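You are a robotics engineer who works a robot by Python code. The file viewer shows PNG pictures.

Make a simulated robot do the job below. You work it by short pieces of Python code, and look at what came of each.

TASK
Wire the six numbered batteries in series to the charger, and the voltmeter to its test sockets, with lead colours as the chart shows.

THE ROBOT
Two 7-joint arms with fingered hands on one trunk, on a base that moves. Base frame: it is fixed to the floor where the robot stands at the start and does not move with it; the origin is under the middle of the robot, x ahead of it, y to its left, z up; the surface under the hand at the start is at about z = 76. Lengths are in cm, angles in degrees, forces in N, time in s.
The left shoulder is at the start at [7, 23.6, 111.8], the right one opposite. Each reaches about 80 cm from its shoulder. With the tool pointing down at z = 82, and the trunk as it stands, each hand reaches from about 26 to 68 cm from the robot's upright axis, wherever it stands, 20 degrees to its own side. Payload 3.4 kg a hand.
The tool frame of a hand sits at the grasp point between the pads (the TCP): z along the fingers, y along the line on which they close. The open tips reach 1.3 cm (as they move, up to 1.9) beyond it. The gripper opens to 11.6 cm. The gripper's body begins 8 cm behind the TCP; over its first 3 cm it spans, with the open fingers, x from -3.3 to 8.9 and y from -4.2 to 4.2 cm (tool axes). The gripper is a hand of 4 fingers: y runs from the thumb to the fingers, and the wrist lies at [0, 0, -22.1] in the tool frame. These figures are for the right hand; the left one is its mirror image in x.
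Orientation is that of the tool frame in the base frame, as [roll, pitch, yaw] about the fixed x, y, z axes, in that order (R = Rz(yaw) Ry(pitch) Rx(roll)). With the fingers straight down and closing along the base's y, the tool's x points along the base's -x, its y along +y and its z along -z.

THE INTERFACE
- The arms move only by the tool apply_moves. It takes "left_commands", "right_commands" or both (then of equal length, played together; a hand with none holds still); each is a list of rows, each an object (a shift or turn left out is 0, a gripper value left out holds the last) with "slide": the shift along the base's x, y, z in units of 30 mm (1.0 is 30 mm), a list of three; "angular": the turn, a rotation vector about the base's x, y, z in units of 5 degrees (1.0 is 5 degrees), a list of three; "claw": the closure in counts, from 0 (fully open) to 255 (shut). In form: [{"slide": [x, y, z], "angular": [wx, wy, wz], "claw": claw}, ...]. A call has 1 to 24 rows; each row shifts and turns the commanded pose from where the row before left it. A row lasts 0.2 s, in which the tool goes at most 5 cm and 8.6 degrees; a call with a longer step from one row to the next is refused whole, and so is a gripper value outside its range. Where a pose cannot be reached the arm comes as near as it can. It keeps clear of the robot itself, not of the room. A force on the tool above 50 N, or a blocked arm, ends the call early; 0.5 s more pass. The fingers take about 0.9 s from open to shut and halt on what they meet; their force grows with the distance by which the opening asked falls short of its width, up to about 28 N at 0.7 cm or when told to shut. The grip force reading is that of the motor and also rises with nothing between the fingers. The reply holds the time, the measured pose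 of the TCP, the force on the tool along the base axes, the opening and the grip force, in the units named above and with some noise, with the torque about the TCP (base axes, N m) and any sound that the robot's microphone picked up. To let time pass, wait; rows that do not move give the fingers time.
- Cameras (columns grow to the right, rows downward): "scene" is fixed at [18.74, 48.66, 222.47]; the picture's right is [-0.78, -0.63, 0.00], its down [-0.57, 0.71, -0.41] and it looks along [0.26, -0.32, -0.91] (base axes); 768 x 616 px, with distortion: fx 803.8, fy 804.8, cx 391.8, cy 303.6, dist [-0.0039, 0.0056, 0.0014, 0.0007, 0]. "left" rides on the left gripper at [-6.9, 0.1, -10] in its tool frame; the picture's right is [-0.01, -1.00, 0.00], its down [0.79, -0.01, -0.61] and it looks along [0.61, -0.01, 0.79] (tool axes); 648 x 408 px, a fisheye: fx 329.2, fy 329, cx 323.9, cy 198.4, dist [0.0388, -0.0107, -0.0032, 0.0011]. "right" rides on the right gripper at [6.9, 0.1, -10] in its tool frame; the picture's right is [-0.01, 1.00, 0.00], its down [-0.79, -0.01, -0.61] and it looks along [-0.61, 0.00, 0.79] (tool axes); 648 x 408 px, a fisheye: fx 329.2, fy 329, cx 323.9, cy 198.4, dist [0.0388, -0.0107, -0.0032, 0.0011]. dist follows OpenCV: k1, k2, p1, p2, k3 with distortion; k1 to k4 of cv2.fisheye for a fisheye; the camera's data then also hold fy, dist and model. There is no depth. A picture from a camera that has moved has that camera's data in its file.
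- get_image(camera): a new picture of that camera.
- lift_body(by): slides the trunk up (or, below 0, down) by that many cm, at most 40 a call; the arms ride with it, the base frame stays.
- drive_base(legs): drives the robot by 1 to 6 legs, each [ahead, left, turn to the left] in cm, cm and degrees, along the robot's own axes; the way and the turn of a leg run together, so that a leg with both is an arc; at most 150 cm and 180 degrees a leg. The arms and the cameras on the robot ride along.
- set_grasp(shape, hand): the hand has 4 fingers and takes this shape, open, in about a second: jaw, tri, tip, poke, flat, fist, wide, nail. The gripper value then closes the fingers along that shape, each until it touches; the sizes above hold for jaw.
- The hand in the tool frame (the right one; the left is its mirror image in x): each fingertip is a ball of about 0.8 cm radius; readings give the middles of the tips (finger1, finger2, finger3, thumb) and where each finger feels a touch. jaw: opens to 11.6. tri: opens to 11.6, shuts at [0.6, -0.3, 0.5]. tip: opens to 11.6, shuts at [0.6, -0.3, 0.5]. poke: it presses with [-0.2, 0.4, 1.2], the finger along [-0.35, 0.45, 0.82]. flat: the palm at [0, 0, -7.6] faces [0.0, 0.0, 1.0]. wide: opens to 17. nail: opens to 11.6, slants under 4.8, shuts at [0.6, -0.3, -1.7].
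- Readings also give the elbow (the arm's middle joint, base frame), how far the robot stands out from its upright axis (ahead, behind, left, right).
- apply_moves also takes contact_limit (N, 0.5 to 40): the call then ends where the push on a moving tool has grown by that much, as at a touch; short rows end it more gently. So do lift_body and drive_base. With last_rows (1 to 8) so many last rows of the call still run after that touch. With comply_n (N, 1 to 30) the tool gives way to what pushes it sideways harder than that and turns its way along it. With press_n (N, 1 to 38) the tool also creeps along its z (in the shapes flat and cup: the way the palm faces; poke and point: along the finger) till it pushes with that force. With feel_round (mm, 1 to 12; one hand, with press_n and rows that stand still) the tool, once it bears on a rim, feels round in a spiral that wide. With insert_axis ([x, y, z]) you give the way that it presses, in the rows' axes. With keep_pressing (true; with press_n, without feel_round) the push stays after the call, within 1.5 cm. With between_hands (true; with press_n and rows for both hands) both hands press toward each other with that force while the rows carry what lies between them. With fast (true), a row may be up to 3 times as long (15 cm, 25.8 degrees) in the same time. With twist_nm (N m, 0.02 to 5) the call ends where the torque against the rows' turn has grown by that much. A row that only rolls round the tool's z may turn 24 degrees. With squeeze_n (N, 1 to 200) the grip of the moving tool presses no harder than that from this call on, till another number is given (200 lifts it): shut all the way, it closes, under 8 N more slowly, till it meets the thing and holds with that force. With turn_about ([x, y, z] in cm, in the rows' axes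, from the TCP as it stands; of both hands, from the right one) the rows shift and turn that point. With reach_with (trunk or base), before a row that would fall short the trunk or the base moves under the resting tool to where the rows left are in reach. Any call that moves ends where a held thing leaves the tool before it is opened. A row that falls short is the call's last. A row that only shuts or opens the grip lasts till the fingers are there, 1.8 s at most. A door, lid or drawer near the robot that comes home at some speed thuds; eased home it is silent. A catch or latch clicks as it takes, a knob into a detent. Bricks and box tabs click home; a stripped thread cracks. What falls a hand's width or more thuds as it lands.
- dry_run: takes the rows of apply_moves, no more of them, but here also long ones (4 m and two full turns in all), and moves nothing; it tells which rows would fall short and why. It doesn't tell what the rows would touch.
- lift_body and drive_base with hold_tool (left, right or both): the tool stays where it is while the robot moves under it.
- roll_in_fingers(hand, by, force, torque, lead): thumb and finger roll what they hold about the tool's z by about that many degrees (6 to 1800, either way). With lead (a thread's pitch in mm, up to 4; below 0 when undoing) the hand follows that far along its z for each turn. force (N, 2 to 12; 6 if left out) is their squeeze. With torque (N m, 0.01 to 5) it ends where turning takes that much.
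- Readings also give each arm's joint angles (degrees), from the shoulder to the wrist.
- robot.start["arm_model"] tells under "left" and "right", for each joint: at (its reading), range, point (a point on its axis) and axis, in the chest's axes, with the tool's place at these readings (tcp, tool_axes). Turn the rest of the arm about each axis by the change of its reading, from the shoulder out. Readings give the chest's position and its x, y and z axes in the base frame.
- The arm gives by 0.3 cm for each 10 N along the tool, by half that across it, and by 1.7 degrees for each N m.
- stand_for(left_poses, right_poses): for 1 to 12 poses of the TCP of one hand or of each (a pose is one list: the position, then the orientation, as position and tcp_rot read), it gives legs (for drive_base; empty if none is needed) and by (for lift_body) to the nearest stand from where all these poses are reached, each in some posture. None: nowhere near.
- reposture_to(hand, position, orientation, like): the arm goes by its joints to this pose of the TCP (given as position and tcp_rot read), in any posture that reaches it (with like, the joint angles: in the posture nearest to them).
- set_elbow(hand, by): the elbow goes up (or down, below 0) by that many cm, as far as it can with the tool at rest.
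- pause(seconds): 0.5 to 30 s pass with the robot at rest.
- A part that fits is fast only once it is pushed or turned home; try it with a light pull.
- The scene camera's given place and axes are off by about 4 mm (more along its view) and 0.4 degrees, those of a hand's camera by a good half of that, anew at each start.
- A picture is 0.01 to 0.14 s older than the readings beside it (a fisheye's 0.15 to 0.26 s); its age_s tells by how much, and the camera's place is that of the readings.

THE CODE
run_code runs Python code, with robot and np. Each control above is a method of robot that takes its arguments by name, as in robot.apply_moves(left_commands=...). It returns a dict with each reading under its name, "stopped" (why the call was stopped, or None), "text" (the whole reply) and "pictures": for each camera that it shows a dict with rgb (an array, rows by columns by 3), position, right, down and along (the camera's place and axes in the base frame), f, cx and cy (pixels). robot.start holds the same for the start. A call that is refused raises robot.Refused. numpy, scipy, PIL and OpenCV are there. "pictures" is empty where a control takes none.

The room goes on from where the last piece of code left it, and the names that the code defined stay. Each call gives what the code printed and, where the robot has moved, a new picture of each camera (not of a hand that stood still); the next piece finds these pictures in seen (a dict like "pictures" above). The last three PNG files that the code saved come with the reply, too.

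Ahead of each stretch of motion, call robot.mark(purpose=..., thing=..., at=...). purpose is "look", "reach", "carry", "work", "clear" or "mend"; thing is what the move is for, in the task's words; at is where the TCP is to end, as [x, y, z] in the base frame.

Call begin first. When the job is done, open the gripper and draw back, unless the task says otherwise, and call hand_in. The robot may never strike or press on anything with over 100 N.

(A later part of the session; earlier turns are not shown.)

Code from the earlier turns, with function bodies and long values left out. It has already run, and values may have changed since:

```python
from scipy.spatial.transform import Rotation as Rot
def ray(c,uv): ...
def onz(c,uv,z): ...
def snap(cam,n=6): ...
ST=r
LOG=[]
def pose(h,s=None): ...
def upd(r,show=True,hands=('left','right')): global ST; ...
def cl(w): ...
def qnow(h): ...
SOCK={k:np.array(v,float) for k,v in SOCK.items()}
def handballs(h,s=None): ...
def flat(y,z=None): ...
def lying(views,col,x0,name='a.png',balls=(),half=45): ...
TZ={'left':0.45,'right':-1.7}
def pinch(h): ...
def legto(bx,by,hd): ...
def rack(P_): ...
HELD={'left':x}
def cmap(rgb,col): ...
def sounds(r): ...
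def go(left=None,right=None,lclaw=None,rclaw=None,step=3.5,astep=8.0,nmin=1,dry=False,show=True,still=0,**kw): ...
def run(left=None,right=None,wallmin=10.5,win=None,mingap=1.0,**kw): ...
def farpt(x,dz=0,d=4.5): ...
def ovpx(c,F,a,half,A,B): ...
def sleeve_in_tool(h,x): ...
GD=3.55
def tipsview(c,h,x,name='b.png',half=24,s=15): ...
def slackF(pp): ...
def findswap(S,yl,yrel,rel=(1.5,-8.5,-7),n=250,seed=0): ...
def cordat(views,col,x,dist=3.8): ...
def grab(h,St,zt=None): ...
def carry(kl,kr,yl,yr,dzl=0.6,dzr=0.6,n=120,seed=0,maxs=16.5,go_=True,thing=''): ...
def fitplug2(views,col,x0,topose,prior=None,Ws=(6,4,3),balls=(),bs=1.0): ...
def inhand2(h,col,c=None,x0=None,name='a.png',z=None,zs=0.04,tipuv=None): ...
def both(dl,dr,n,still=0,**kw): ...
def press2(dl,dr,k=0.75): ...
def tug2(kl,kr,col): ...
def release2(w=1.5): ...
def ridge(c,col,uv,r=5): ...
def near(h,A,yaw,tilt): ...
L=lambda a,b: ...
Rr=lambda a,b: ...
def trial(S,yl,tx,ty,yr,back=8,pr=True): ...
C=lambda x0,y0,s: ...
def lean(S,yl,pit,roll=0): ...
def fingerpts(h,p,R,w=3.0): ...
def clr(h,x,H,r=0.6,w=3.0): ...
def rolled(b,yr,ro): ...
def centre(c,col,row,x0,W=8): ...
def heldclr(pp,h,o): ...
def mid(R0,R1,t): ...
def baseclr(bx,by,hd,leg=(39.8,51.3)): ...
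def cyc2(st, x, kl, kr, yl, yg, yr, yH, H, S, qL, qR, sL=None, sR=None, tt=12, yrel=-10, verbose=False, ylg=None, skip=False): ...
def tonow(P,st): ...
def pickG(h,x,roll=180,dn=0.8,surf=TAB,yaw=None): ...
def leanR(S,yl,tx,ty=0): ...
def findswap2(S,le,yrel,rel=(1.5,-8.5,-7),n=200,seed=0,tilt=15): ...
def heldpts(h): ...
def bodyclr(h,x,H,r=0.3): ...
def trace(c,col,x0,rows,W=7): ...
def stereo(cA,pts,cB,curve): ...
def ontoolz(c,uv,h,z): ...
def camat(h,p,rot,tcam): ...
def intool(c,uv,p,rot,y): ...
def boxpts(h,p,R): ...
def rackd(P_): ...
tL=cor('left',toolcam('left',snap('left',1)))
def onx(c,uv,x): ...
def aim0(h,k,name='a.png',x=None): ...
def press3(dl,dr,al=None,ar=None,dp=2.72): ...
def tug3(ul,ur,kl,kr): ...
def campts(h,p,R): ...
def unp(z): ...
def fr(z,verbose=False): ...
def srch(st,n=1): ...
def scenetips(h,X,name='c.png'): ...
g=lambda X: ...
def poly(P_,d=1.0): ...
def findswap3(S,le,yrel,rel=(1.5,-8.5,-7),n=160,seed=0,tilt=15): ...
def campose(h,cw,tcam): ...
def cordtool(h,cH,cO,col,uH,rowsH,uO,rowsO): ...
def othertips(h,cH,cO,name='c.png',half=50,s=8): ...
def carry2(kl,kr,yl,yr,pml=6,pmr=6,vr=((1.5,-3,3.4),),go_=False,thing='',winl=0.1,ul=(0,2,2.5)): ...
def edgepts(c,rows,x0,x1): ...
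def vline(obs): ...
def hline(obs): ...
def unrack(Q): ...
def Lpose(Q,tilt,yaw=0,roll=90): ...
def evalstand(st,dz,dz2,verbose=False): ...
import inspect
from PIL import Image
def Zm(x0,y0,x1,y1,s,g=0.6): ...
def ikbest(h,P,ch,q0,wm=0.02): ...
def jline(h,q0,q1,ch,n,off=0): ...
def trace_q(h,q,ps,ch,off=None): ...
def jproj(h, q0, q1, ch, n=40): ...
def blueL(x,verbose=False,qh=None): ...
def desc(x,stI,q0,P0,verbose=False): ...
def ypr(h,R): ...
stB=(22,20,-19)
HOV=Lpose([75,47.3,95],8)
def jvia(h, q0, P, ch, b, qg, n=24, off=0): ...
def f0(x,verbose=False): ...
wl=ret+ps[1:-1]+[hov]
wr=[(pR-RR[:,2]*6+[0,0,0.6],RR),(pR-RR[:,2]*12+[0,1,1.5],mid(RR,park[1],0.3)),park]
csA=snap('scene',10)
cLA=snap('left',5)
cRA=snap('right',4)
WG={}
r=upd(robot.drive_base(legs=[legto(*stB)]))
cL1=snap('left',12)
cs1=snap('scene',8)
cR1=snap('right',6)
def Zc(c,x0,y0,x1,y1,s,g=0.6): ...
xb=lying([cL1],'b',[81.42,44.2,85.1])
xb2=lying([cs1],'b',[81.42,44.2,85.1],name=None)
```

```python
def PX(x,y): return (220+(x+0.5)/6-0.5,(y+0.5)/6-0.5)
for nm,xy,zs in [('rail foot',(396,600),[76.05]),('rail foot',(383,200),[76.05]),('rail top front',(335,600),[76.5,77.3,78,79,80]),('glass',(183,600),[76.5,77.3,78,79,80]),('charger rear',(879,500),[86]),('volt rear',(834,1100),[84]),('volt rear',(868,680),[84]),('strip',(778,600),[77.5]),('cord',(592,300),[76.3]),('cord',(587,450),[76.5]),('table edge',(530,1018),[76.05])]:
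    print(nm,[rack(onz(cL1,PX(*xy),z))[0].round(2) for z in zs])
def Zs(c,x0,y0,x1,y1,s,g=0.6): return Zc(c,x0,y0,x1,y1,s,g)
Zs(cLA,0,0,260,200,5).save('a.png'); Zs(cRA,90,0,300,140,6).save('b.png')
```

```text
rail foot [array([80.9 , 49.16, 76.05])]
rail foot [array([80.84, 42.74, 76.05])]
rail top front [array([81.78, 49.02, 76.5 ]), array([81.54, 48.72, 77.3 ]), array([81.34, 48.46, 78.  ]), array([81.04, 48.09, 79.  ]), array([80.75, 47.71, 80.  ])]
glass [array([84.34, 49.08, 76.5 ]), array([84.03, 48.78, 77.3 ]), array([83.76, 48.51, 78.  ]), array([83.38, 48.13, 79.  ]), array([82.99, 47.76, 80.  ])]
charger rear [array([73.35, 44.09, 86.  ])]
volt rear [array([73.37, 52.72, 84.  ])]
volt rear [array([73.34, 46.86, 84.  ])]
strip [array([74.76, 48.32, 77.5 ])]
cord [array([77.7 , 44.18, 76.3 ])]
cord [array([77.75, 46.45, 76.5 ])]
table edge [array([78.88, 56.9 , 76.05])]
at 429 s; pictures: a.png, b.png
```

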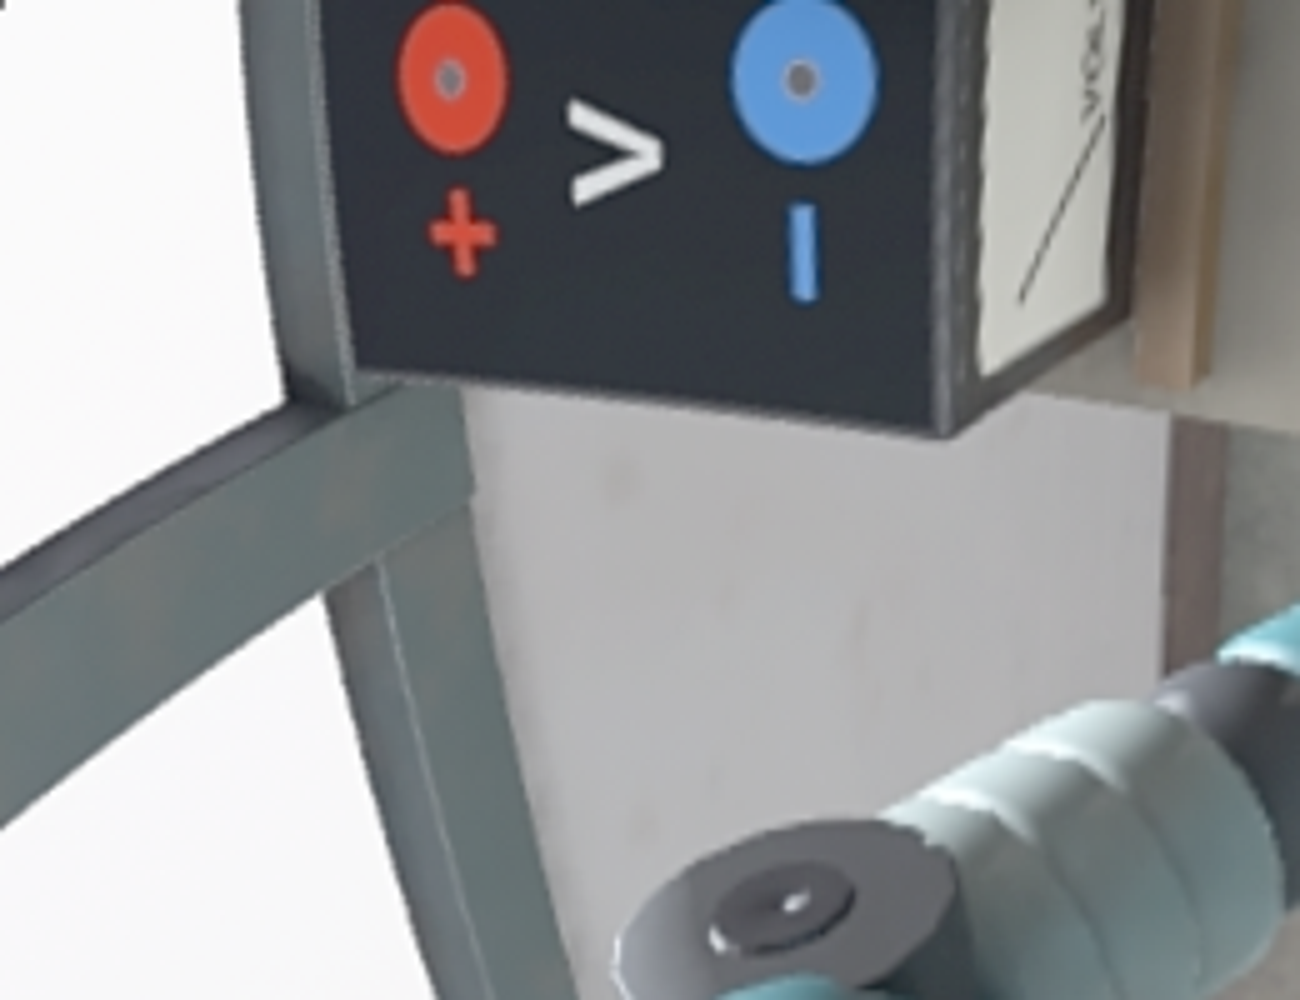

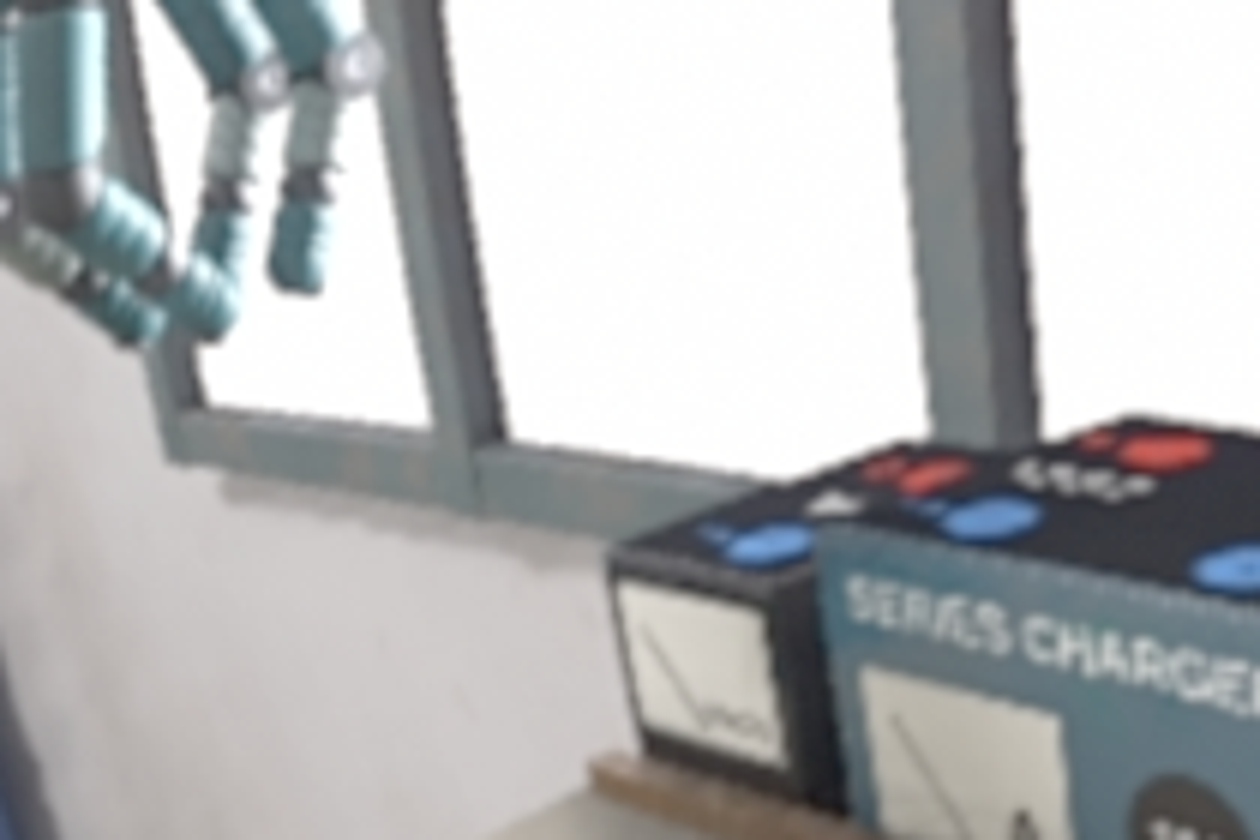

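```python
def xzline(c,uv):
    p=rack(np.array(c['position']))[0]; d=rack(ray(c,uv))[0]; n=np.array([-d[2],d[0]]); n/=np.linalg.norm(n); return n,n@p[[0,2]]
def xz(obs):
    A=np.array([xzline(c,uv)[0] for c,uv in obs]); b=np.array([xzline(c,uv)[1] for c,uv in obs]); s=np.linalg.lstsq(A,b,rcond=None)[0]; return s.round(2),(A@s-b).round(2)
zz=lambda x,y,s,x0,y0:(x0+(x+0.5)/s-0.5,y0+(y+0.5)/s-0.5)
print('top front',xz([(cL1,PX(335,600)),(cLA,zz(349,380,5,0,0))]),xz([(cL1,PX(335,600)),(cLA,zz(402,660,5,0,0))]),xz([(cL1,PX(335,600)),(cRA,zz(560,463,6,90,0))]))
print('bottom',xz([(cL1,PX(396,600)),(cLA,zz(513,700,5,0,0))]),xz([(cL1,PX(396,600)),(cRA,zz(560,526,6,90,0))]))
print('glass',xz([(cL1,PX(183,600)),(cLA,zz(282,380,5,0,0))]),xz([(cL1,PX(183,600)),(cLA,zz(350,700,5,0,0))]),xz([(cL1,PX(183,600)),(cRA,zz(560,448,6,90,0))]))
# look at the hand's own outline from the right camera and the scene
Zs(cR1,60,0,240,140,7).save('a.png'); Zs(cs1,60,280,260,470,6).save('b.png')
```

```text
top front (array([81.62, 77.03]), array([-0., -0.])) (array([81.61, 77.08]), array([-0., -0.])) (array([81.96, 75.9 ]), array([0., 0.]))
bottom (array([81.66, 73.15]), array([0., 0.])) (array([81.85, 72.39]), array([0., 0.]))
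glass (array([84.05, 77.24]), array([ 0., -0.])) (array([84.05, 77.23]), array([0., 0.])) (array([84.73, 75.48]), array([0., 0.]))
at 429 s; pictures: a.png, b.png
```

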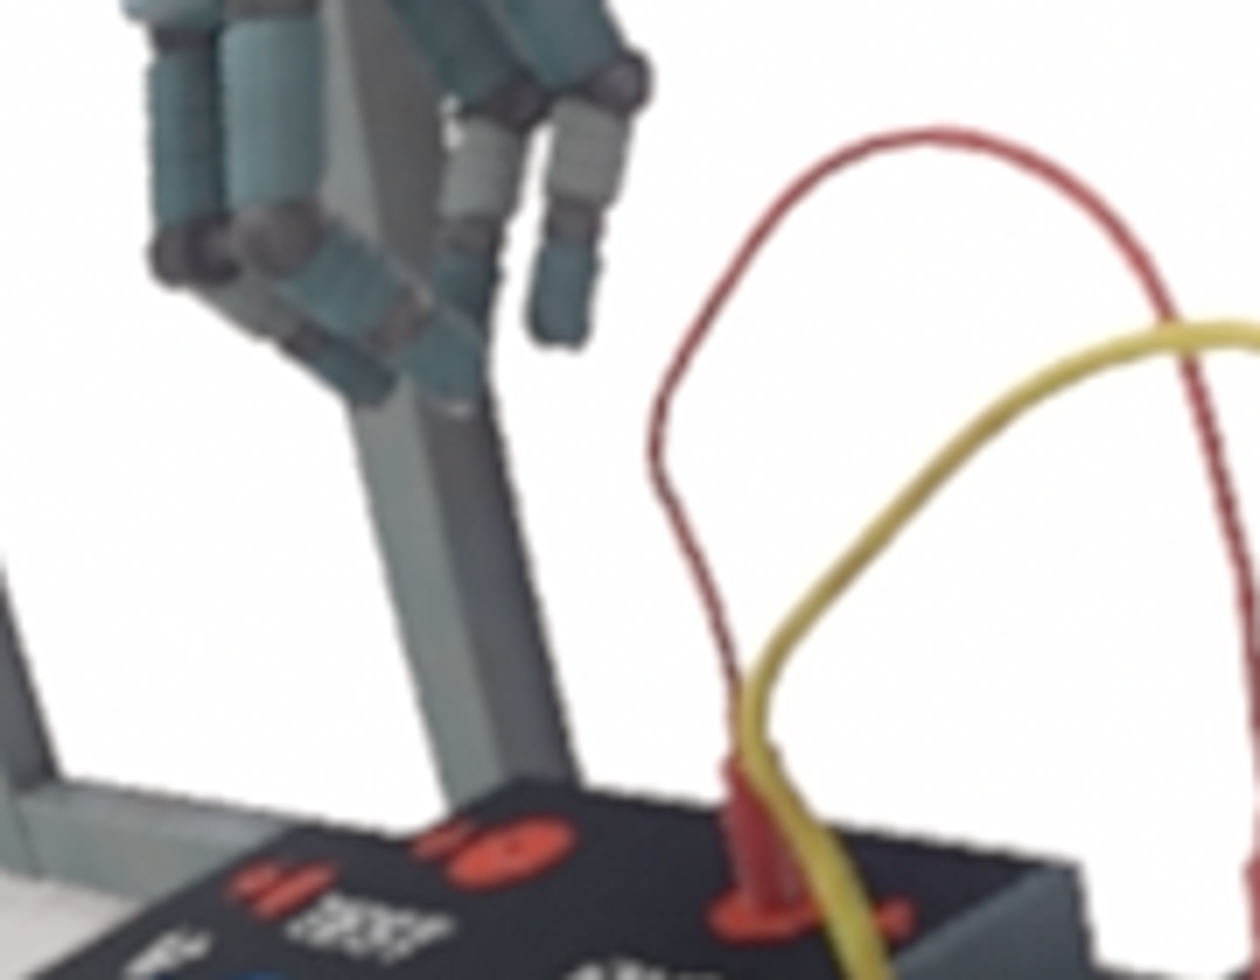

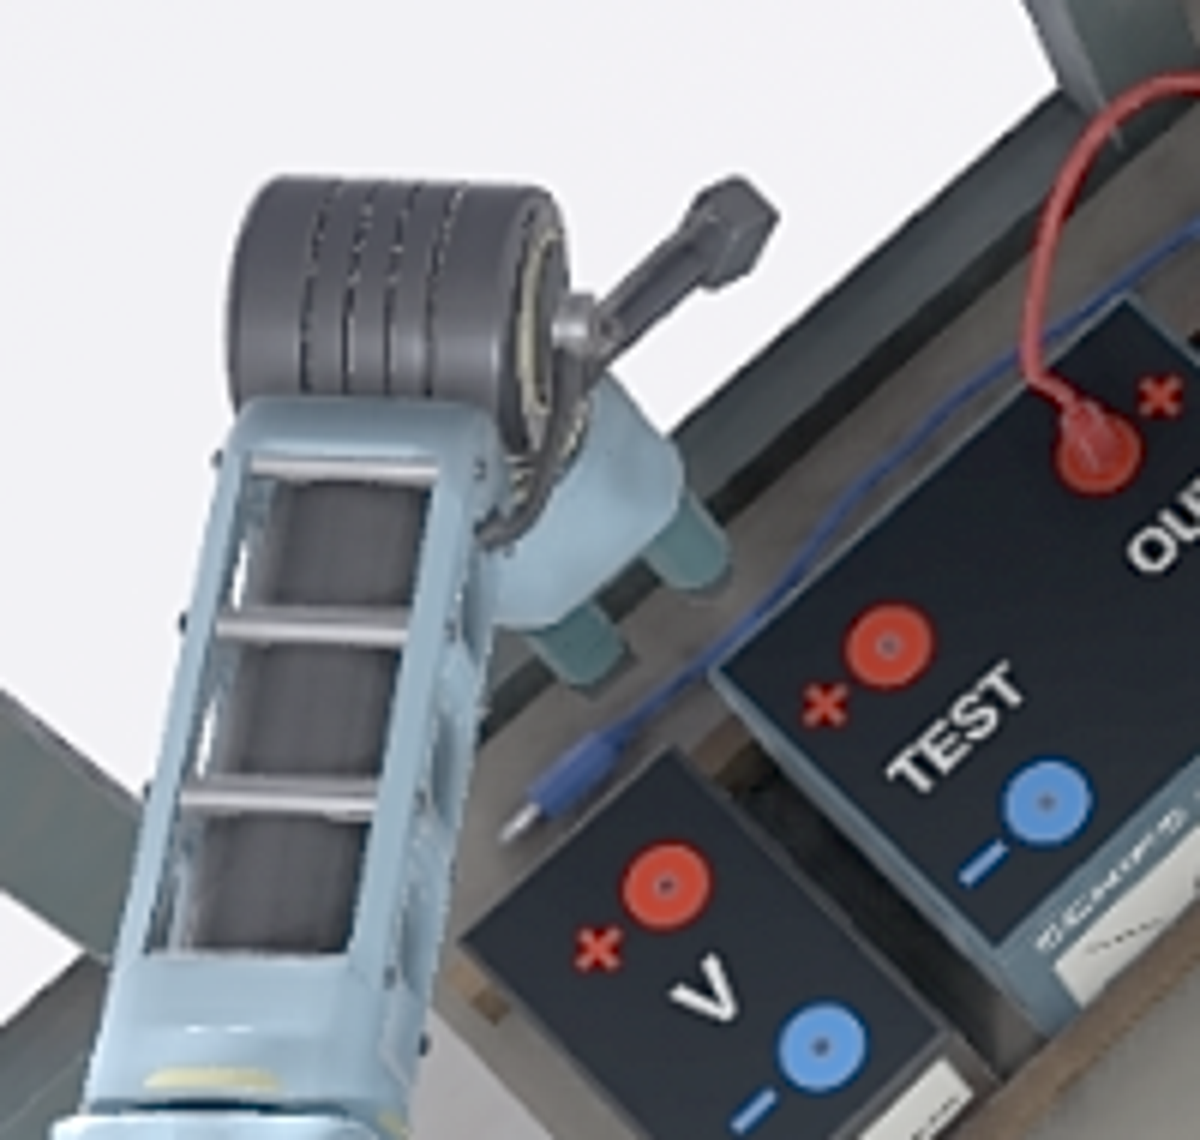

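```python
for l in LOG:
    if l.get('left_touch') and l.get('left_gripper_force',0)>1:
        T=np.array(l['left_fingertips']); print(l['time'],l['left_shape'],'gf %.0f'%l['left_gripper_force'],'up %.2f lo %.2f'%(T[0,1]-T[3,1],T[1,1]-T[2,1]),'z',T[:,2].round(2).tolist(),str(l['left_touch'])[:230])
```

```text
33.4 tip gf 5 up 1.06 lo 2.03 z [0.5, 0.25, 0.31, 0.49] [None, [1.95, 0.48, 0.69], [1.9, -0.62, 0.6], None]
65.8 tip gf 15 up 1.16 lo 1.94 z [0.5, 0.41, 0.35, 0.5] [None, [1.84, 0.69, 0.36], [1.93, -0.56, 0.28], None]
68.4 tip gf 15 up 1.16 lo 1.94 z [0.5, 0.41, 0.35, 0.5] [None, [1.87, 0.67, 0.25], [1.97, -0.53, -0.02], None]
70.8 tip gf 15 up 1.08 lo 1.94 z [0.59, 0.41, 0.35, 0.5] [None, [1.84, 0.73, 0.15], [1.86, -0.39, 0.14], None]
71.5 tip gf 15 up 1.08 lo 1.94 z [0.59, 0.41, 0.35, 0.5] [None, [1.81, 0.72, 0.19], [1.85, -0.36, 0.16], None]
81.4 tip gf 9 up 1.11 lo 1.70 z [0.64, 0.46, 0.49, 0.62] [None, [2.03, 0.29, 0.48], [1.93, -0.24, 0.52], None]
83.1 tip gf 15 up 1.11 lo 1.70 z [0.59, 0.46, 0.49, 0.61] [None, [1.95, 0.3, 0.46], [2.02, -0.33, 0.5], None]
84.4 tip gf 14 up 1.01 lo 1.70 z [0.59, 0.46, 0.49, 0.62] [None, [2.07, 0.29, 0.5], [1.96, -0.28, 0.53], None]
85.0 tip gf 15 up 1.01 lo 1.70 z [0.59, 0.46, 0.49, 0.62] [None, [2.0, 0.32, 0.51], [1.98, -0.38, 0.51], None]
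85.5 tip gf 15 up 1.01 lo 1.70 z [0.59, 0.46, 0.49, 0.62] [None, [1.96, 0.26, 0.46], [1.98, -0.31, 0.51], None]
87.3 tip gf 15 up 1.01 lo 1.70 z [0.59, 0.46, 0.49, 0.62] [None, [1.95, 0.24, 0.51], [1.98, -0.29, 0.45], None]
88.9 tip gf 15 up 1.01 lo 1.70 z [0.59, 0.46, 0.49, 0.62] [None, [1.85, 0.3, 0.46], [2.03, -0.34, 0.47], None]
90.7 tip gf 15 up 1.01 lo 1.70 z [0.59, 0.46, 0.49, 0.62] [None, [1.94, 0.27, 0.51], [2.0, -0.33, 0.54], None]
91.9 tip gf 15 up 1.01 lo 1.70 z [0.59, 0.46, 0.49, 0.62] [None, [1.88, 0.26, 0.54], [2.01, -0.28, 0.46], None]
93.7 tip gf 7 up 1.09 lo 1.70 z [0.6, 0.46, 0.49, 0.62] [None, [2.15, 0.17, 0.55], [2.2, -0.35, 0.52], None]
187.1 tip gf 15 up 1.61 lo 1.72 z [0.61, 0.46, 0.48, 0.61] [None, [1.97, 0.42, 0.61], [1.93, -0.01, 0.59], None]
190.6 tip gf 14 up 1.61 lo 1.72 z [0.61, 0.46, 0.48, 0.61] [None, [2.02, 0.55, 0.54], [1.82, -0.03, 0.58], None]
191.8 tip gf 15 up 1.61 lo 1.72 z [0.61, 0.46, 0.48, 0.61] [None, [1.98, 0.48, 0.58], [1.87, 0.01, 0.61], None]
194.2 tip gf 15 up 1.61 lo 1.69 z [0.61, 0.46, 0.55, 0.61] [None, [2.1, 0.6, 0.57], [1.94, -0.14, 0.62], None]
195.5 tip gf 15 up 1.61 lo 1.69 z [0.61, 0.46, 0.55, 0.61] [None, [1.94, 0.44, 0.63], [1.92, -0.04, 0.61], None]
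258.3 tip gf 10 up 1.70 lo 1.74 z [0.63, 0.64, 0.61, 0.57] [None, [2.03, 0.31, 0.67], [1.91, -0.32, 0.59], None]
262.3 tip gf 15 up 1.70 lo 1.74 z [0.63, 0.64, 0.61, 0.57] [None, [1.87, 0.29, 0.58], [1.86, -0.26, 0.58], None]
263.5 tip gf 15 up 1.70 lo 1.74 z [0.63, 0.64, 0.61, 0.57] [None, [1.93, 0.26, 0.65], [1.89, -0.31, 0.64], None]
266.5 tip gf 15 up 1.70 lo 1.74 z [0.63, 0.64, 0.61, 0.57] [None, [1.93, 0.28, 0.57], [1.9, -0.25, 0.59], None]
268.3 tip gf 15 up 1.70 lo 1.74 z [0.63, 0.64, 0.61, 0.57] [None, [1.9, 0.28, 0.55], [1.87, -0.29, 0.55], None]
270.4 tip gf 15 up 1.70 lo 1.74 z [0.63, 0.64, 0.61, 0.57] [None, [1.87, 0.3, 0.54], [1.92, -0.29, 0.63], None]
273.3 tip gf 15 up 1.70 lo 1.74 z [0.63, 0.64, 0.61, 0.57] [None, [1.92, 0.34, 0.61], [1.88, -0.37, 0.63], None]
274.3 tip gf 15 up 1.70 lo 1.74 z [0.63, 0.64, 0.61, 0.57] [None, [1.95, 0.36, 0.54], [1.9, -0.22, 0.57], None]
277.1 tip gf 15 up 1.70 lo 1.74 z [0.63, 0.64, 0.61, 0.57] [None, [2.04, 0.41, 0.64], [2.0, -0.29, 0.65], None]
278.4 tip gf 15 up 1.70 lo 1.74 z [0.63, 0.64, 0.61, 0.57] [None, [1.9, 0.28, 0.6], [1.94, -0.29, 0.58], None]
300.7 tip gf 13 up 1.77 lo 1.72 z [0.52, 0.49, 0.48, 0.61] [None, [1.94, 0.37, 0.54], [2.06, -0.25, 0.56], None]
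302.8 tip gf 15 up 1.64 lo 1.72 z [0.52, 0.49, 0.48, 0.6] [None, [1.85, 0.38, 0.53], [2.04, -0.25, 0.51], None]
304.1 tip gf 16 up 1.64 lo 1.72 z [0.52, 0.49, 0.48, 0.6] [None, [1.89, 0.45, 0.55], [1.92, -0.17, 0.51], None]
305.6 tip gf 15 up 1.64 lo 1.72 z [0.52, 0.49, 0.48, 0.6] [None, [1.85, 0.35, 0.48], [2.01, -0.19, 0.48], None]
309.9 tip gf 15 up 1.64 lo 1.72 z [0.52, 0.49, 0.48, 0.6] [None, [1.95, 0.43, 0.56], [2.04, -0.13, 0.54], None]
312.3 tip gf 16 up 1.64 lo 1.72 z [0.52, 0.49, 0.48, 0.6] [None, [1.92, 0.42, 0.58], [2.06, -0.16, 0.47], None]
313.3 tip gf 15 up 1.64 lo 1.72 z [0.52, 0.49, 0.48, 0.6] [None, [1.87, 0.33, 0.53], [2.01, -0.19, 0.5], None]
315.7 tip gf 15 up 1.64 lo 1.72 z [0.52, 0.49, 0.48, 0.6] [None, [1.89, 0.44, 0.49], [2.02, -0.19, 0.56], None]
318.8 tip gf 15 up 1.64 lo 1.72 z [0.52, 0.49, 0.48, 0.6] [None, [1.95, 0.4, 0.43], [1.98, -0.2, 0.49], None]
319.9 tip gf 16 up 1.64 lo 1.72 z [0.52, 0.49, 0.48, 0.6] [None, [1.85, 0.36, 0.41], [1.98, -0.14, 0.45], None]
322.5 tip gf 15 up 1.77 lo 1.72 z [0.52, 0.49, 0.48, 0.61] [None, [1.9, 0.48, 0.34], [2.07, -0.17, 0.55], None]
323.7 tip gf 15 up 1.60 lo 1.72 z [0.52, 0.49, 0.48, 0.63] [None, [1.95, 0.38, 0.39], [2.04, -0.16, 0.51], None]
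324.8 tip gf 15 up 1.60 lo 1.72 z [0.52, 0.49, 0.48, 0.63] [None, [1.85, 0.4, 0.4], [1.99, -0.18, 0.42], None]
347.5 tip gf 15 up 1.74 lo 1.68 z [0.58, 0.44, 0.55, 0.63] [None, [1.89, 0.17, 0.54], [1.9, -0.4, 0.44], None]
350.4 tip gf 14 up 1.74 lo 1.68 z [0.58, 0.44, 0.55, 0.63] [None, [1.83, 0.21, 0.57], [1.86, -0.35, 0.47], None]
351.8 tip gf 15 up 1.74 lo 1.68 z [0.58, 0.44, 0.55, 0.63] [None, [1.88, 0.21, 0.48], [1.91, -0.37, 0.5], None]
357.3 tip gf 15 up 1.74 lo 1.68 z [0.58, 0.44, 0.55, 0.63] [None, [1.88, 0.14, 0.56], [1.88, -0.37, 0.5], None]
358.6 tip gf 15 up 1.74 lo 1.68 z [0.58, 0.44, 0.55, 0.63] [None, [1.93, 0.22, 0.54], [1.92, -0.42, 0.52], None]
361.1 tip gf 15 up 1.74 lo 1.68 z [0.58, 0.44, 0.55, 0.63] [None, [1.93, 0.18, 0.5], [1.92, -0.39, 0.56], None]
364.8 tip gf 15 up 1.74 lo 1.68 z [0.58, 0.44, 0.55, 0.63] [None, [1.9, 0.27, 0.46], [1.89, -0.36, 0.52], None]
365.8 tip gf 15 up 1.74 lo 1.68 z [0.58, 0.44, 0.55, 0.63] [None, [1.93, 0.23, 0.54], [1.98, -0.39, 0.49], None]
368.6 tip gf 14 up 1.74 lo 1.68 z [0.58, 0.44, 0.55, 0.63] [None, [1.94, 0.19, 0.51], [2.0, -0.51, 0.49], None]
369.9 tip gf 15 up 1.74 lo 1.68 z [0.58, 0.44, 0.55, 0.63] [None, [1.89, 0.21, 0.55], [1.93, -0.33, 0.49], None]
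396.2 tip gf 8 up 1.40 lo 1.76 z [0.6, 0.52, 0.46, 0.63] [None, [2.0, 0.12, 0.75], [2.0, -0.52, 0.68], None]
400.2 tip gf 13 up 1.51 lo 1.77 z [0.56, 0.44, 0.38, 0.55] [None, [1.97, 0.23, 0.28], [1.88, -0.48, 0.38], None]
403.0 tip gf 15 up 1.55 lo 1.77 z [0.56, 0.44, 0.38, 0.55] [None, [1.98, 0.21, 0.25], [1.85, -0.37, 0.32], None]
404.2 tip gf 15 up 1.55 lo 1.77 z [0.56, 0.44, 0.38, 0.55] [None, [2.0, 0.22, 0.28], [1.86, -0.39, 0.33], None]
407.3 tip gf 15 up 1.55 lo 1.77 z [0.56, 0.44, 0.38, 0.55] [None, [2.04, 0.21, 0.27], [1.85, -0.44, 0.29], None]
411.3 tip gf 14 up 1.55 lo 1.77 z [0.56, 0.44, 0.38, 0.55] [None, [1.95, 0.17, 0.31], [1.88, -0.4, 0.24], None]
413.8 tip gf 15 up 1.55 lo 1.77 z [0.56, 0.44, 0.38, 0.55] [None, [1.93, 0.2, 0.27], [1.88, -0.31, 0.36], None]
416.3 tip gf 15 up 1.55 lo 1.77 z [0.56, 0.44, 0.38, 0.55] [None, [2.0, 0.19, 0.3], [1.92, -0.36, 0.29], None]
419.1 tip gf 15 up 1.55 lo 1.77 z [0.56, 0.44, 0.38, 0.55] [None, [2.08, 0.24, 0.37], [1.89, -0.57, 0.35], None]
420.3 tip gf 15 up 1.55 lo 1.77 z [0.56, 0.44, 0.38, 0.55] [None, [1.97, 0.19, 0.36], [1.91, -0.35, 0.35], None]
at 429 s; pictures: none, as the robot has not moved
```

```python
def lean(Q,roll):
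    # upright left hand, camera toward -Y, wrist leaning to the window by roll
    R=Rot.from_rotvec(np.radians(roll)*unrack([0,1,0])).as_matrix()@Lpose(Q,0)[1]; return unrack(Q)-R@np.array([1.9,0,TZ['left']]),R
print(rack(lean([78,47.2,84],2)[0]+lean([78,47.2,84],2)[1]@[0,0,-22.1]))
r=run([lean([77.6,47.2,89],-2),lean([78.2,47.2,84],-0.5)],lclaw=cl(1.45),step=2.2,astep=4,mingap=0.3)
print(rack(pinch('left')),sounds(r)); cL2=snap('left',10); Zc(cL2,0,0,648,408,2,0.55).save('b.png'); xb=lying([cL2],'b',xb); print(rack(flat(xb)[0]))
```

```text
[[ 78.79  45.3  106.54]]
 left q [  89   60 -113   83  -88   66 -143] elb [ 59.  55. 119.] elb zmin 119 wall(elb,wrist) 100.4 85.5 wrist zmin 107 margin 29 err 0.0 dq 5
 rows 6 hand gap 35.8
t 431.1 stopped: None
  left p [81.57, 38.81, 84.34] rot [179.7, 0.2, 85.2] F [0.1, 0.0, 0.2] T [0.01, -0.02, -0.01] w 1.45 gf 0.1
     q [87.5, 59.8, -110.5, 82.5, -88.4, 67.0, -142.9] elb [58.4, 55.43, 118.25] tips [[-1.85, 1.48, 0.5], [1.88, 1.5, 0.54], [1.89, -1.49, 0.49], [-1.93, -1.51, 0.39]]
    left joints allow a turn about the tool's z of: [30.0, -310.0]
    stands out: [56.2, 26.3, 52.7, 44.6]
    chest position: [21.78, 19.61, 119.95]
[[78.1  47.29 83.88]] []
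plug face [81.57 44.19 76.65] heading 85.4 n [38] rms 0.26
[[77.66 50.76 76.65]]
at 431 s; pictures: scene, right, left, b.png, a.png
```

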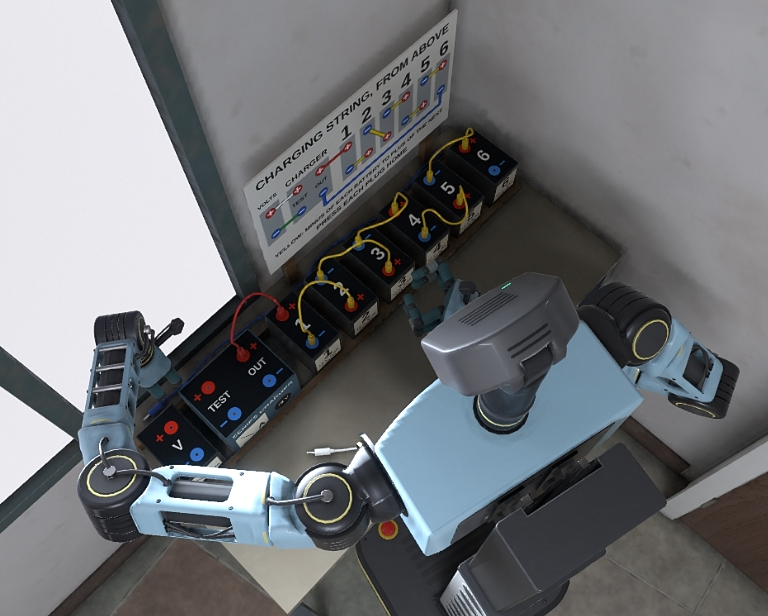

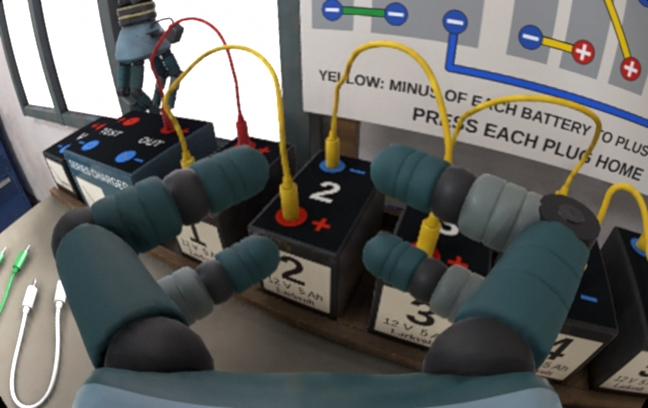

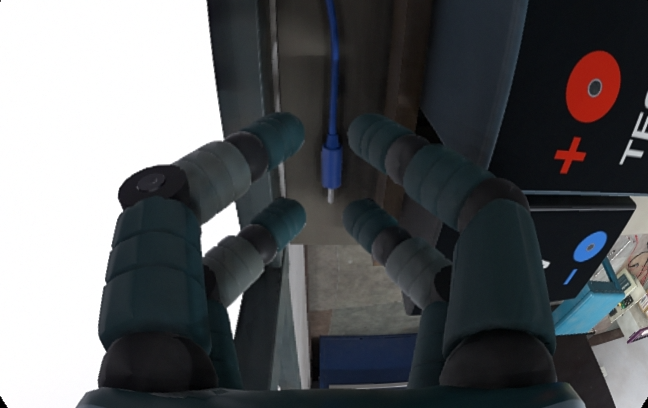

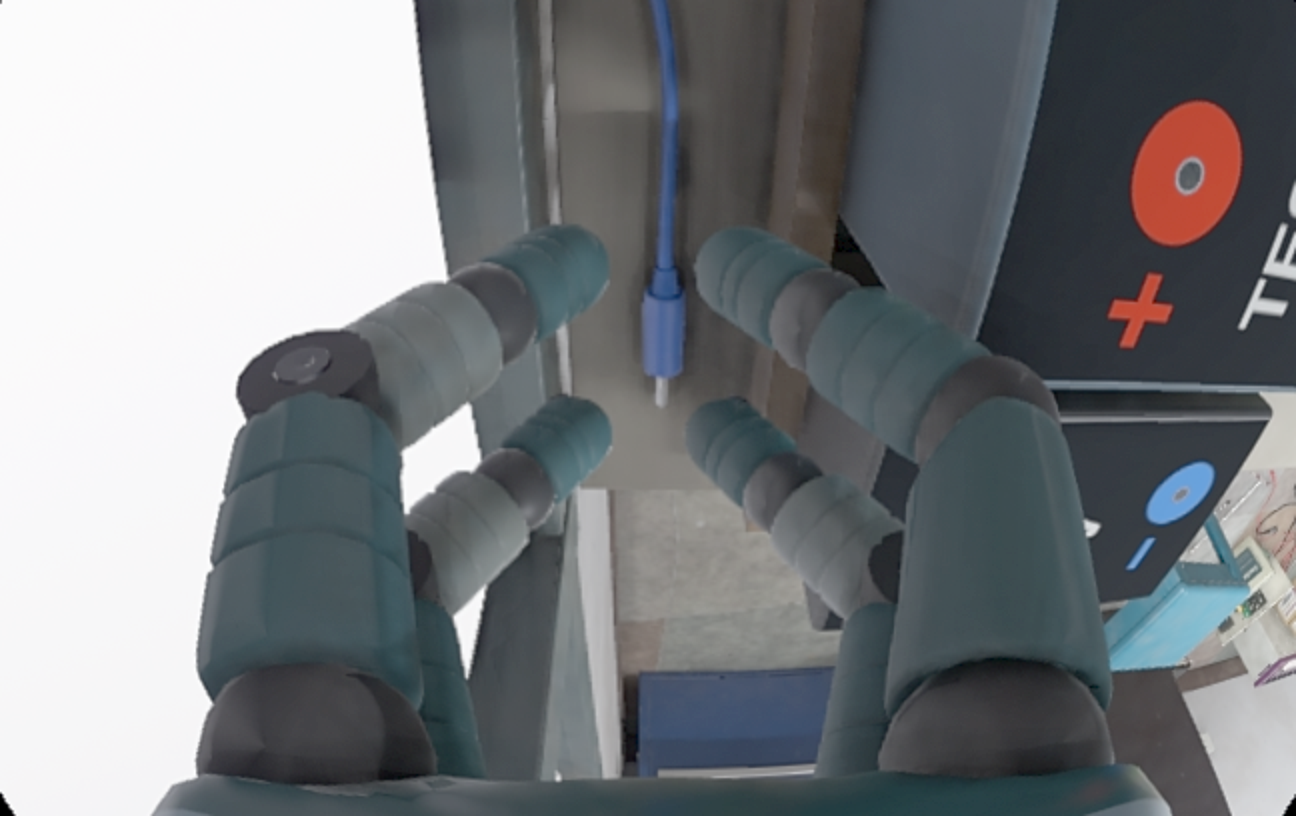

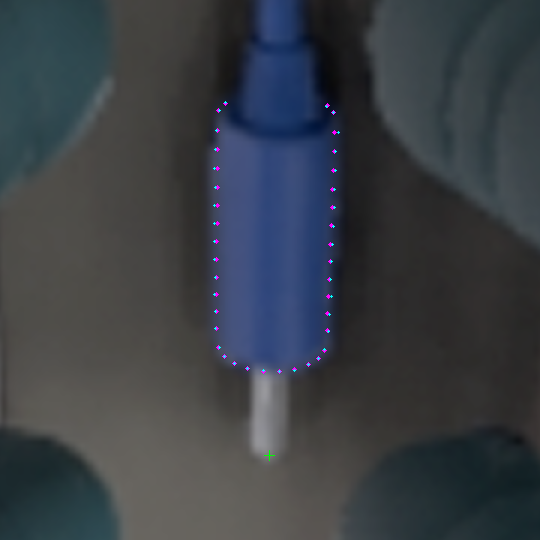

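```python
z2=lambda x,y:zz(x,y,2,0,0)
for xy in [(1036,80),(1008,200),(978,330)]: print('charger top rear',rack(onz(cL2,z2(*xy),86)).round(2), xz([(cL1,PX(879,500)),(cL2,z2(*xy))]))
print('charger foot',xz([(cL1,PX(879,500)),(cL2,z2(848,170))]))
print('glass',xz([(cL1,PX(183,600)),(cL2,z2(428,130))]),'rail',xz([(cL1,PX(335,600)),(cL2,z2(519,130))]),'table rear',rack(onz(cL2,z2(557,130),76.05)))
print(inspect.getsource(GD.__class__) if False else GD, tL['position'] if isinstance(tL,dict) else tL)
# outer tangent planes of the upper near and far finger: y where the ray passes tool x=-1.9
for xy in [(1058,415),(1072,460),(1095,560),(1110,680),(238,385),(225,500),(198,650)]:
    d=ray(tL,z2(*xy)); p=np.array(tL['position']); print(xy,(p+d*(-1.9-p[0])/d[0]).round(2))
from scipy.optimize import least_squares
def ballfit(c,pts,x=-1.9):
    D=np.array([ray(c,z2(*q)) for q in pts]); D/=np.linalg.norm(D,axis=1)[:,None]; p=np.array(c['position'])
    f=lambda v:np.linalg.norm(np.cross(np.array([x,v[0],v[1]])-p,D),axis=1)-v[2]
    s=least_squares(f,[-3.9,-4.4,0.9]); return s.x.round(2),s.fun.round(2)
print(ballfit(tL,[(1058,415),(1045,380),(1020,360),(995,355),(960,365),(935,390),(918,430)]))
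print(ballfit(tL,[(1112,750),(1100,705),(1060,668),(1020,658),(960,665),(905,705),(880,760)]))
```

```text
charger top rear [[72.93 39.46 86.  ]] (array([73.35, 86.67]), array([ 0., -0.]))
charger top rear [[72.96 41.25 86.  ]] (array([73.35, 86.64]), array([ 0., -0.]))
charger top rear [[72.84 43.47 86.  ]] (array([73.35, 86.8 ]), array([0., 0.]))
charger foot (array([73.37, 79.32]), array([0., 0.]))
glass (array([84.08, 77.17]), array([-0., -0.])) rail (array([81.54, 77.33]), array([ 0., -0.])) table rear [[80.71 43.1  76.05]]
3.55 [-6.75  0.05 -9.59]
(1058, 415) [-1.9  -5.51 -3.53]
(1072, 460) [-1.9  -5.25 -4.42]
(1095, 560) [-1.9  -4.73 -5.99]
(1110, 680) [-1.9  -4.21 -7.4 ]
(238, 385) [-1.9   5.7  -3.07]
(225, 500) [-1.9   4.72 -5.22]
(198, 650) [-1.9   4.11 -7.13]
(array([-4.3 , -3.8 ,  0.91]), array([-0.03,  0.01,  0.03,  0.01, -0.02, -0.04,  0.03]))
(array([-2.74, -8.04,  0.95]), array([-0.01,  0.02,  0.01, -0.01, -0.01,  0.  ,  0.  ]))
at 431 s; pictures: none, as the robot has not moved
```

```python
B=cmap(cL2['rgb'],'b') if 'rgb' in inspect.signature(cmap).parameters or True else None
im2=cL2['rgb'].astype(float); B=np.clip(im2[...,2]-(im2[...,0]+im2[...,1])/2-8,0,None)
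for v in list(range(2,190,8)):
    row=B[v-1:v+2,315:350].mean(0); m=row>row.max()*0.4; u=315+(np.arange(35)[m]*row[m]).sum()/row[m].sum()
    print(v,round(u,1),m.sum(),rack(onz(cL2,(u,v),76.3 if v<90 else 76.5 if v<135 else 76.65))[0].round(2))
print('gap edges',rack(onz(cL2,z2(1100,389),86)),rack(onz(cL2,z2(1100,408),84)),rack(onz(cL2,z2(1100,419),84)))
print(rack(np.array([pose('left')[0]+pose('left')[1]@t for t in np.array(ST['left_fingertips'])])).round(2))
```

```text
2 329.2 7 [77.92 39.6  76.3 ]
10 330.8 7 [77.83 40.03 76.3 ]
18 332.0 7 [77.76 40.46 76.3 ]
26 333.0 7 [77.7  40.89 76.3 ]
34 333.8 7 [77.65 41.33 76.3 ]
42 334.3 7 [77.62 41.77 76.3 ]
50 335.0 7 [77.57 42.22 76.3 ]
58 335.0 7 [77.56 42.67 76.3 ]
66 334.5 6 [77.58 43.13 76.3 ]
74 334.1 7 [77.59 43.59 76.3 ]
82 334.0 7 [77.59 44.06 76.3 ]
90 333.5 6 [77.61 44.48 76.5 ]
98 333.1 7 [77.63 44.96 76.5 ]
106 332.9 7 [77.63 45.45 76.5 ]
114 332.5 6 [77.64 45.95 76.5 ]
122 332.1 7 [77.66 46.47 76.5 ]
130 331.9 7 [77.66 46.99 76.5 ]
138 332.0 11 [77.64 47.45 76.65]
146 331.3 17 [77.68 48.   76.65]
154 331.4 20 [77.66 48.56 76.65]
162 331.5 20 [77.64 49.14 76.65]
170 331.2 19 [77.65 49.73 76.65]
178 331.1 19 [77.65 50.35 76.65]
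186 331.1 15 [77.64 50.98 76.65]
gap edges [[69.79 44.59 86.  ]] [[67.53 46.6  84.  ]] [[67.36 46.94 84.  ]]
[[79.58 43.54 83.85]
 [79.61 47.27 83.8 ]
 [76.62 47.28 83.84]
 [76.59 43.46 83.95]]
at 431 s; pictures: none, as the robot has not moved
```

```python
r=go([lean([78.42,46.0,82.3],0.8),lean([78.38,45.7,78.0],1.2)],step=0.8,astep=2,contact_limit=3)
print(rack(pinch('left')),sounds(r),r.get('left_touch')); cL3=snap('left',10); Zc(cL3,0,0,648,408,2,0.55).save('b.png'); xb=lying([cL3],'b',xb,balls=handballs('left')); print(rack(flat(xb)[0]))
print(rack(np.array([pose('left')[0]+pose('left')[1]@t for t in np.array(ST['left_fingertips'])])).round(2))
```

```text
t 433.0 stopped: stopped in row 5 (left hand): the force on the tool changed by as much as was asked; the commanded pose now lies on the row's line, as far along as the tool got
  left p [81.71, 37.45, 82.63] rot [-179.5, 0.0, 85.3] F [0.1, -0.1, 0.6] T [-0.04, 0.03, -0.04] w 1.43 gf 0.0
     q [84.8, 56.1, -110.2, 78.9, -87.7, 65.7, -142.7] elb [59.49, 53.83, 117.52] tips [[-1.85, 1.48, 0.5], [1.88, 1.5, 0.54], [1.89, -1.49, 0.49], [-1.93, -1.51, 0.39]]
    left_touch: [-, -, -, [-1.9, -5.13, -3.29]]
    left joints allow a turn about the tool's z of: [30.0, -310.0]
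    stands out: [56.8, 26.3, 51.7, 44.6]
    chest position: [21.75, 19.61, 119.95]
    stopped in row 5 (left hand): the force on the tool changed by as much as was asked; the commanded pose now lies on the row's line, as far along as the tool got
[[78.35 45.95 82.18]] [] [None, None, None, [-1.9, -5.13, -3.29]]
plug face [81.63 44.48 76.65] heading 84.9 n [28] rms 0.45
[[77.69 51.05 76.65]]
[[79.83 42.2  82.12]
 [79.85 45.93 82.08]
 [76.86 45.94 82.15]
 [76.84 42.12 82.25]]
at 433 s; pictures: scene, right, left, b.png, a.png
```

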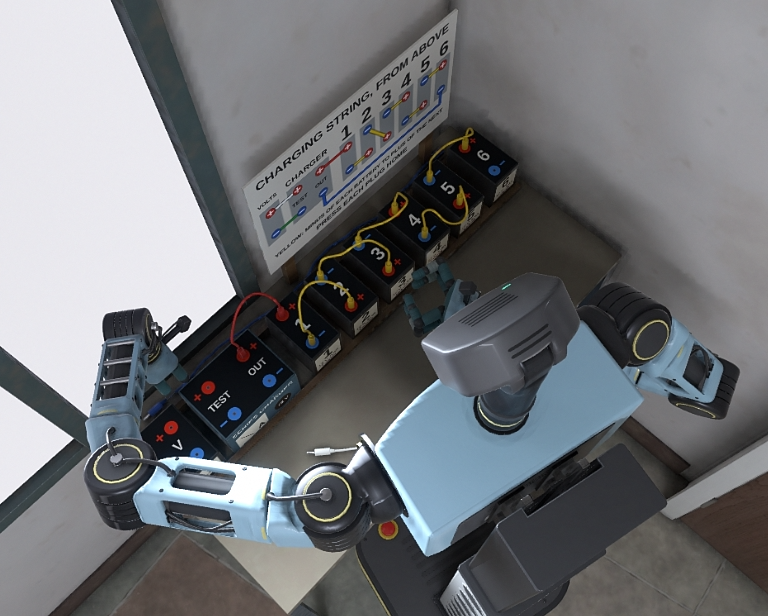

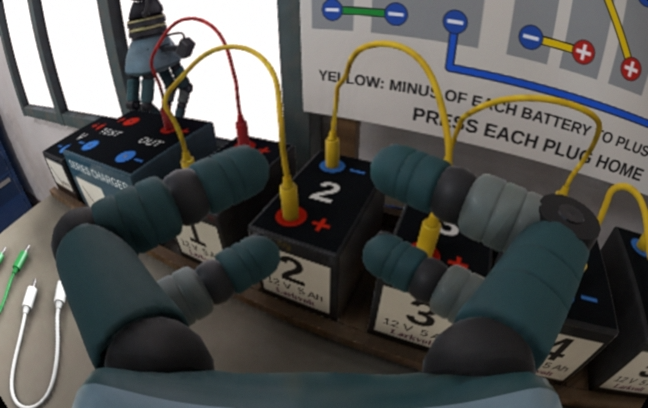

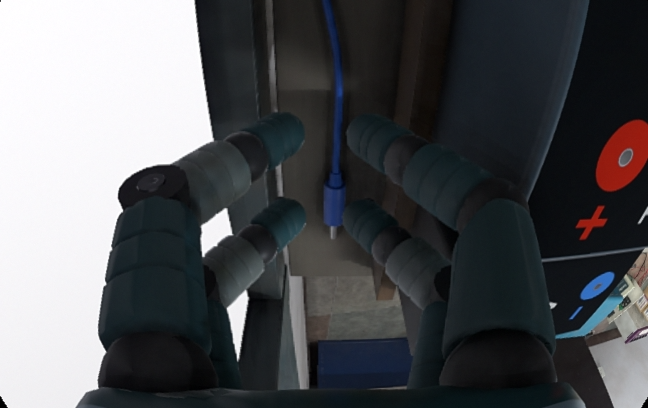

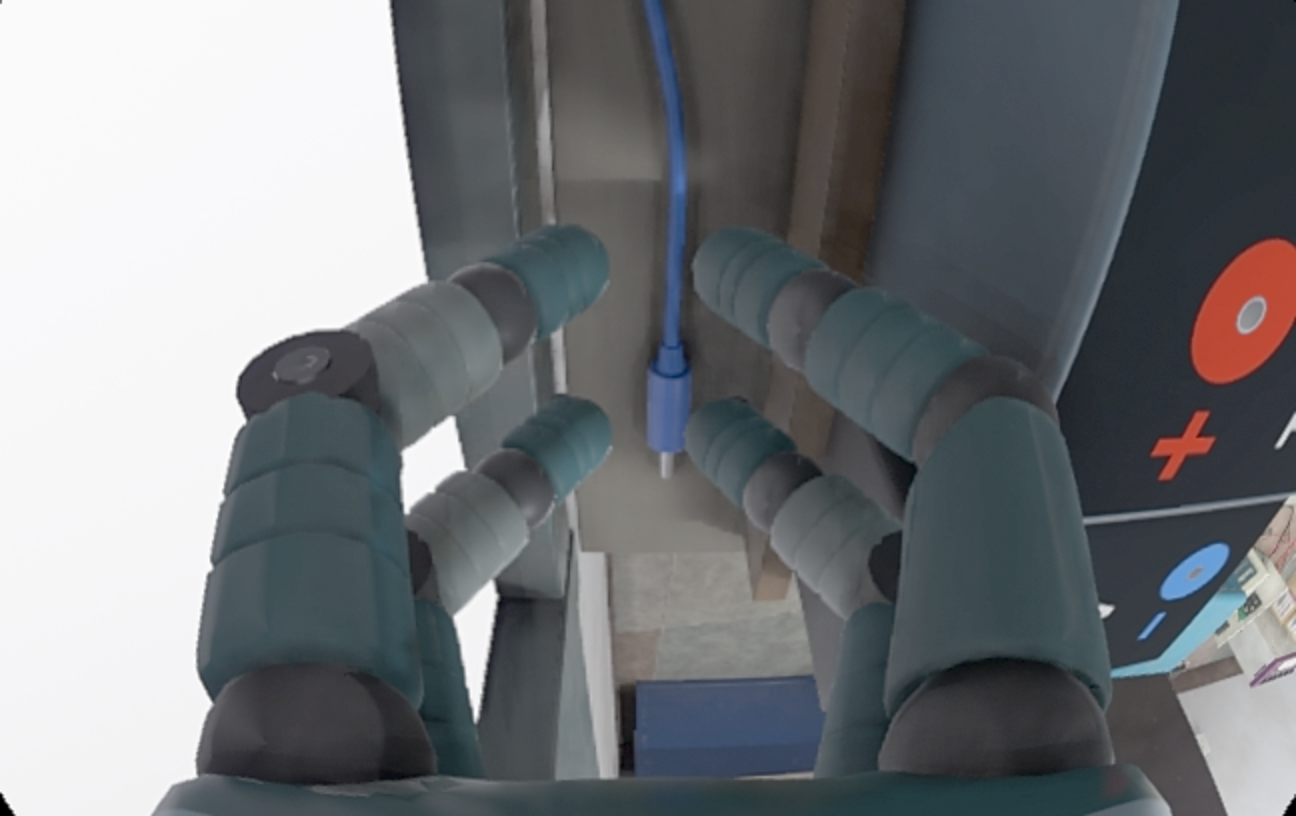

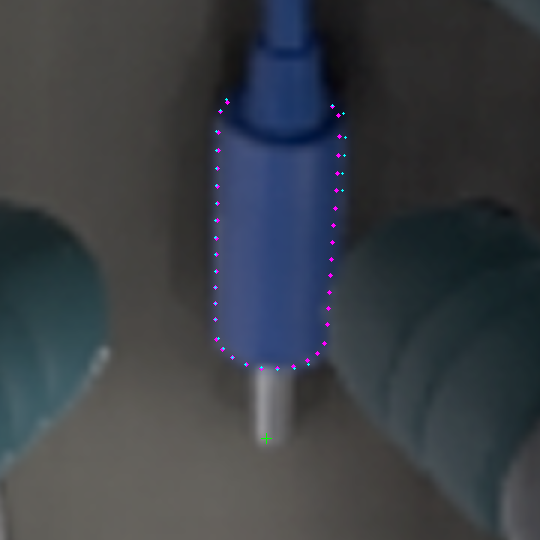

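```python
def prof(c,u0,v0,v1):
    im_=c['rgb'].astype(float); return im_[v0:v1,u0-1:u0+2].mean(1)
def edge(c,u0,v0,v1,f):
    p=f(prof(c,u0,v0,v1)); g=np.abs(np.diff(p)); i=g.argmax(); a=slice(max(0,i-1),i+2); return v0+0.5+(np.arange(len(g))[a]*g[a]).sum()/g[a].sum()
for c,u,vf,vt in [(cL1,317,120,133),(cL2,331,188,203),(cL3,333,226,239)]:
    f_=edge(c,u,vf-4,vf+4,lambda p:p[:,2]-p[:,0]); t_=edge(c,u,vt-4,vt+4,lambda p:p.mean(1)); 
    print(rack(np.array(c['position'])).round(2),'face top rim',[rack(onz(c,(u,f_),z))[0].round(2) for z in (77.25,77.5)],'pin',rack(onz(c,(u,t_),76.85))[0].round(2))
    for X in (0,):
        im_=c['rgb'].astype(float); v=int(vf-13); row=(im_[v-2:v+3,u-18:u+19,2]-im_[v-2:v+3,u-18:u+19,0]).mean(0); print(row.round().astype(int))
```

```text
[[ 73.29  38.22 105.29]] face top rim [array([77.68, 50.58, 77.25]), array([77.64, 50.47, 77.5 ])] pin [77.75 52.1  76.85]
[-5 -5 -4 -5 -4 -4 -4 -4 -4 -2  4 19 37 51 59 65 69 70 69 68 67 67 65 57 41 23  9  2 -1 -2 -2 -2 -2 -2 -2 -2 -2]
[[78.1  38.48 94.38]] face top rim [array([77.65, 50.75, 77.25]), array([77.66, 50.57, 77.5 ])] pin [77.62 52.22 76.85]
[-4 -4 -3 -4 -4 -4 -2  5 18 34 46 52 56 60 63 66 68 69 69 67 65 63 63 63 63 60 53 39 22  8  1  0  0  0  0  0 -1]
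[[78.52 37.15 92.63]] face top rim [array([77.69, 51.02, 77.25]), array([77.7 , 50.79, 77.5 ])] pin [77.64 52.55 76.85]
[-4 -3 -3 -3 -3 -3 -2  4 17 32 45 51 55 57 60 62 64 66 66 65 64 61 58 57 57 55 50 38 25 15 11 10 10 10 10 11 11]
at 433 s; pictures: none, as the robot has not moved
```

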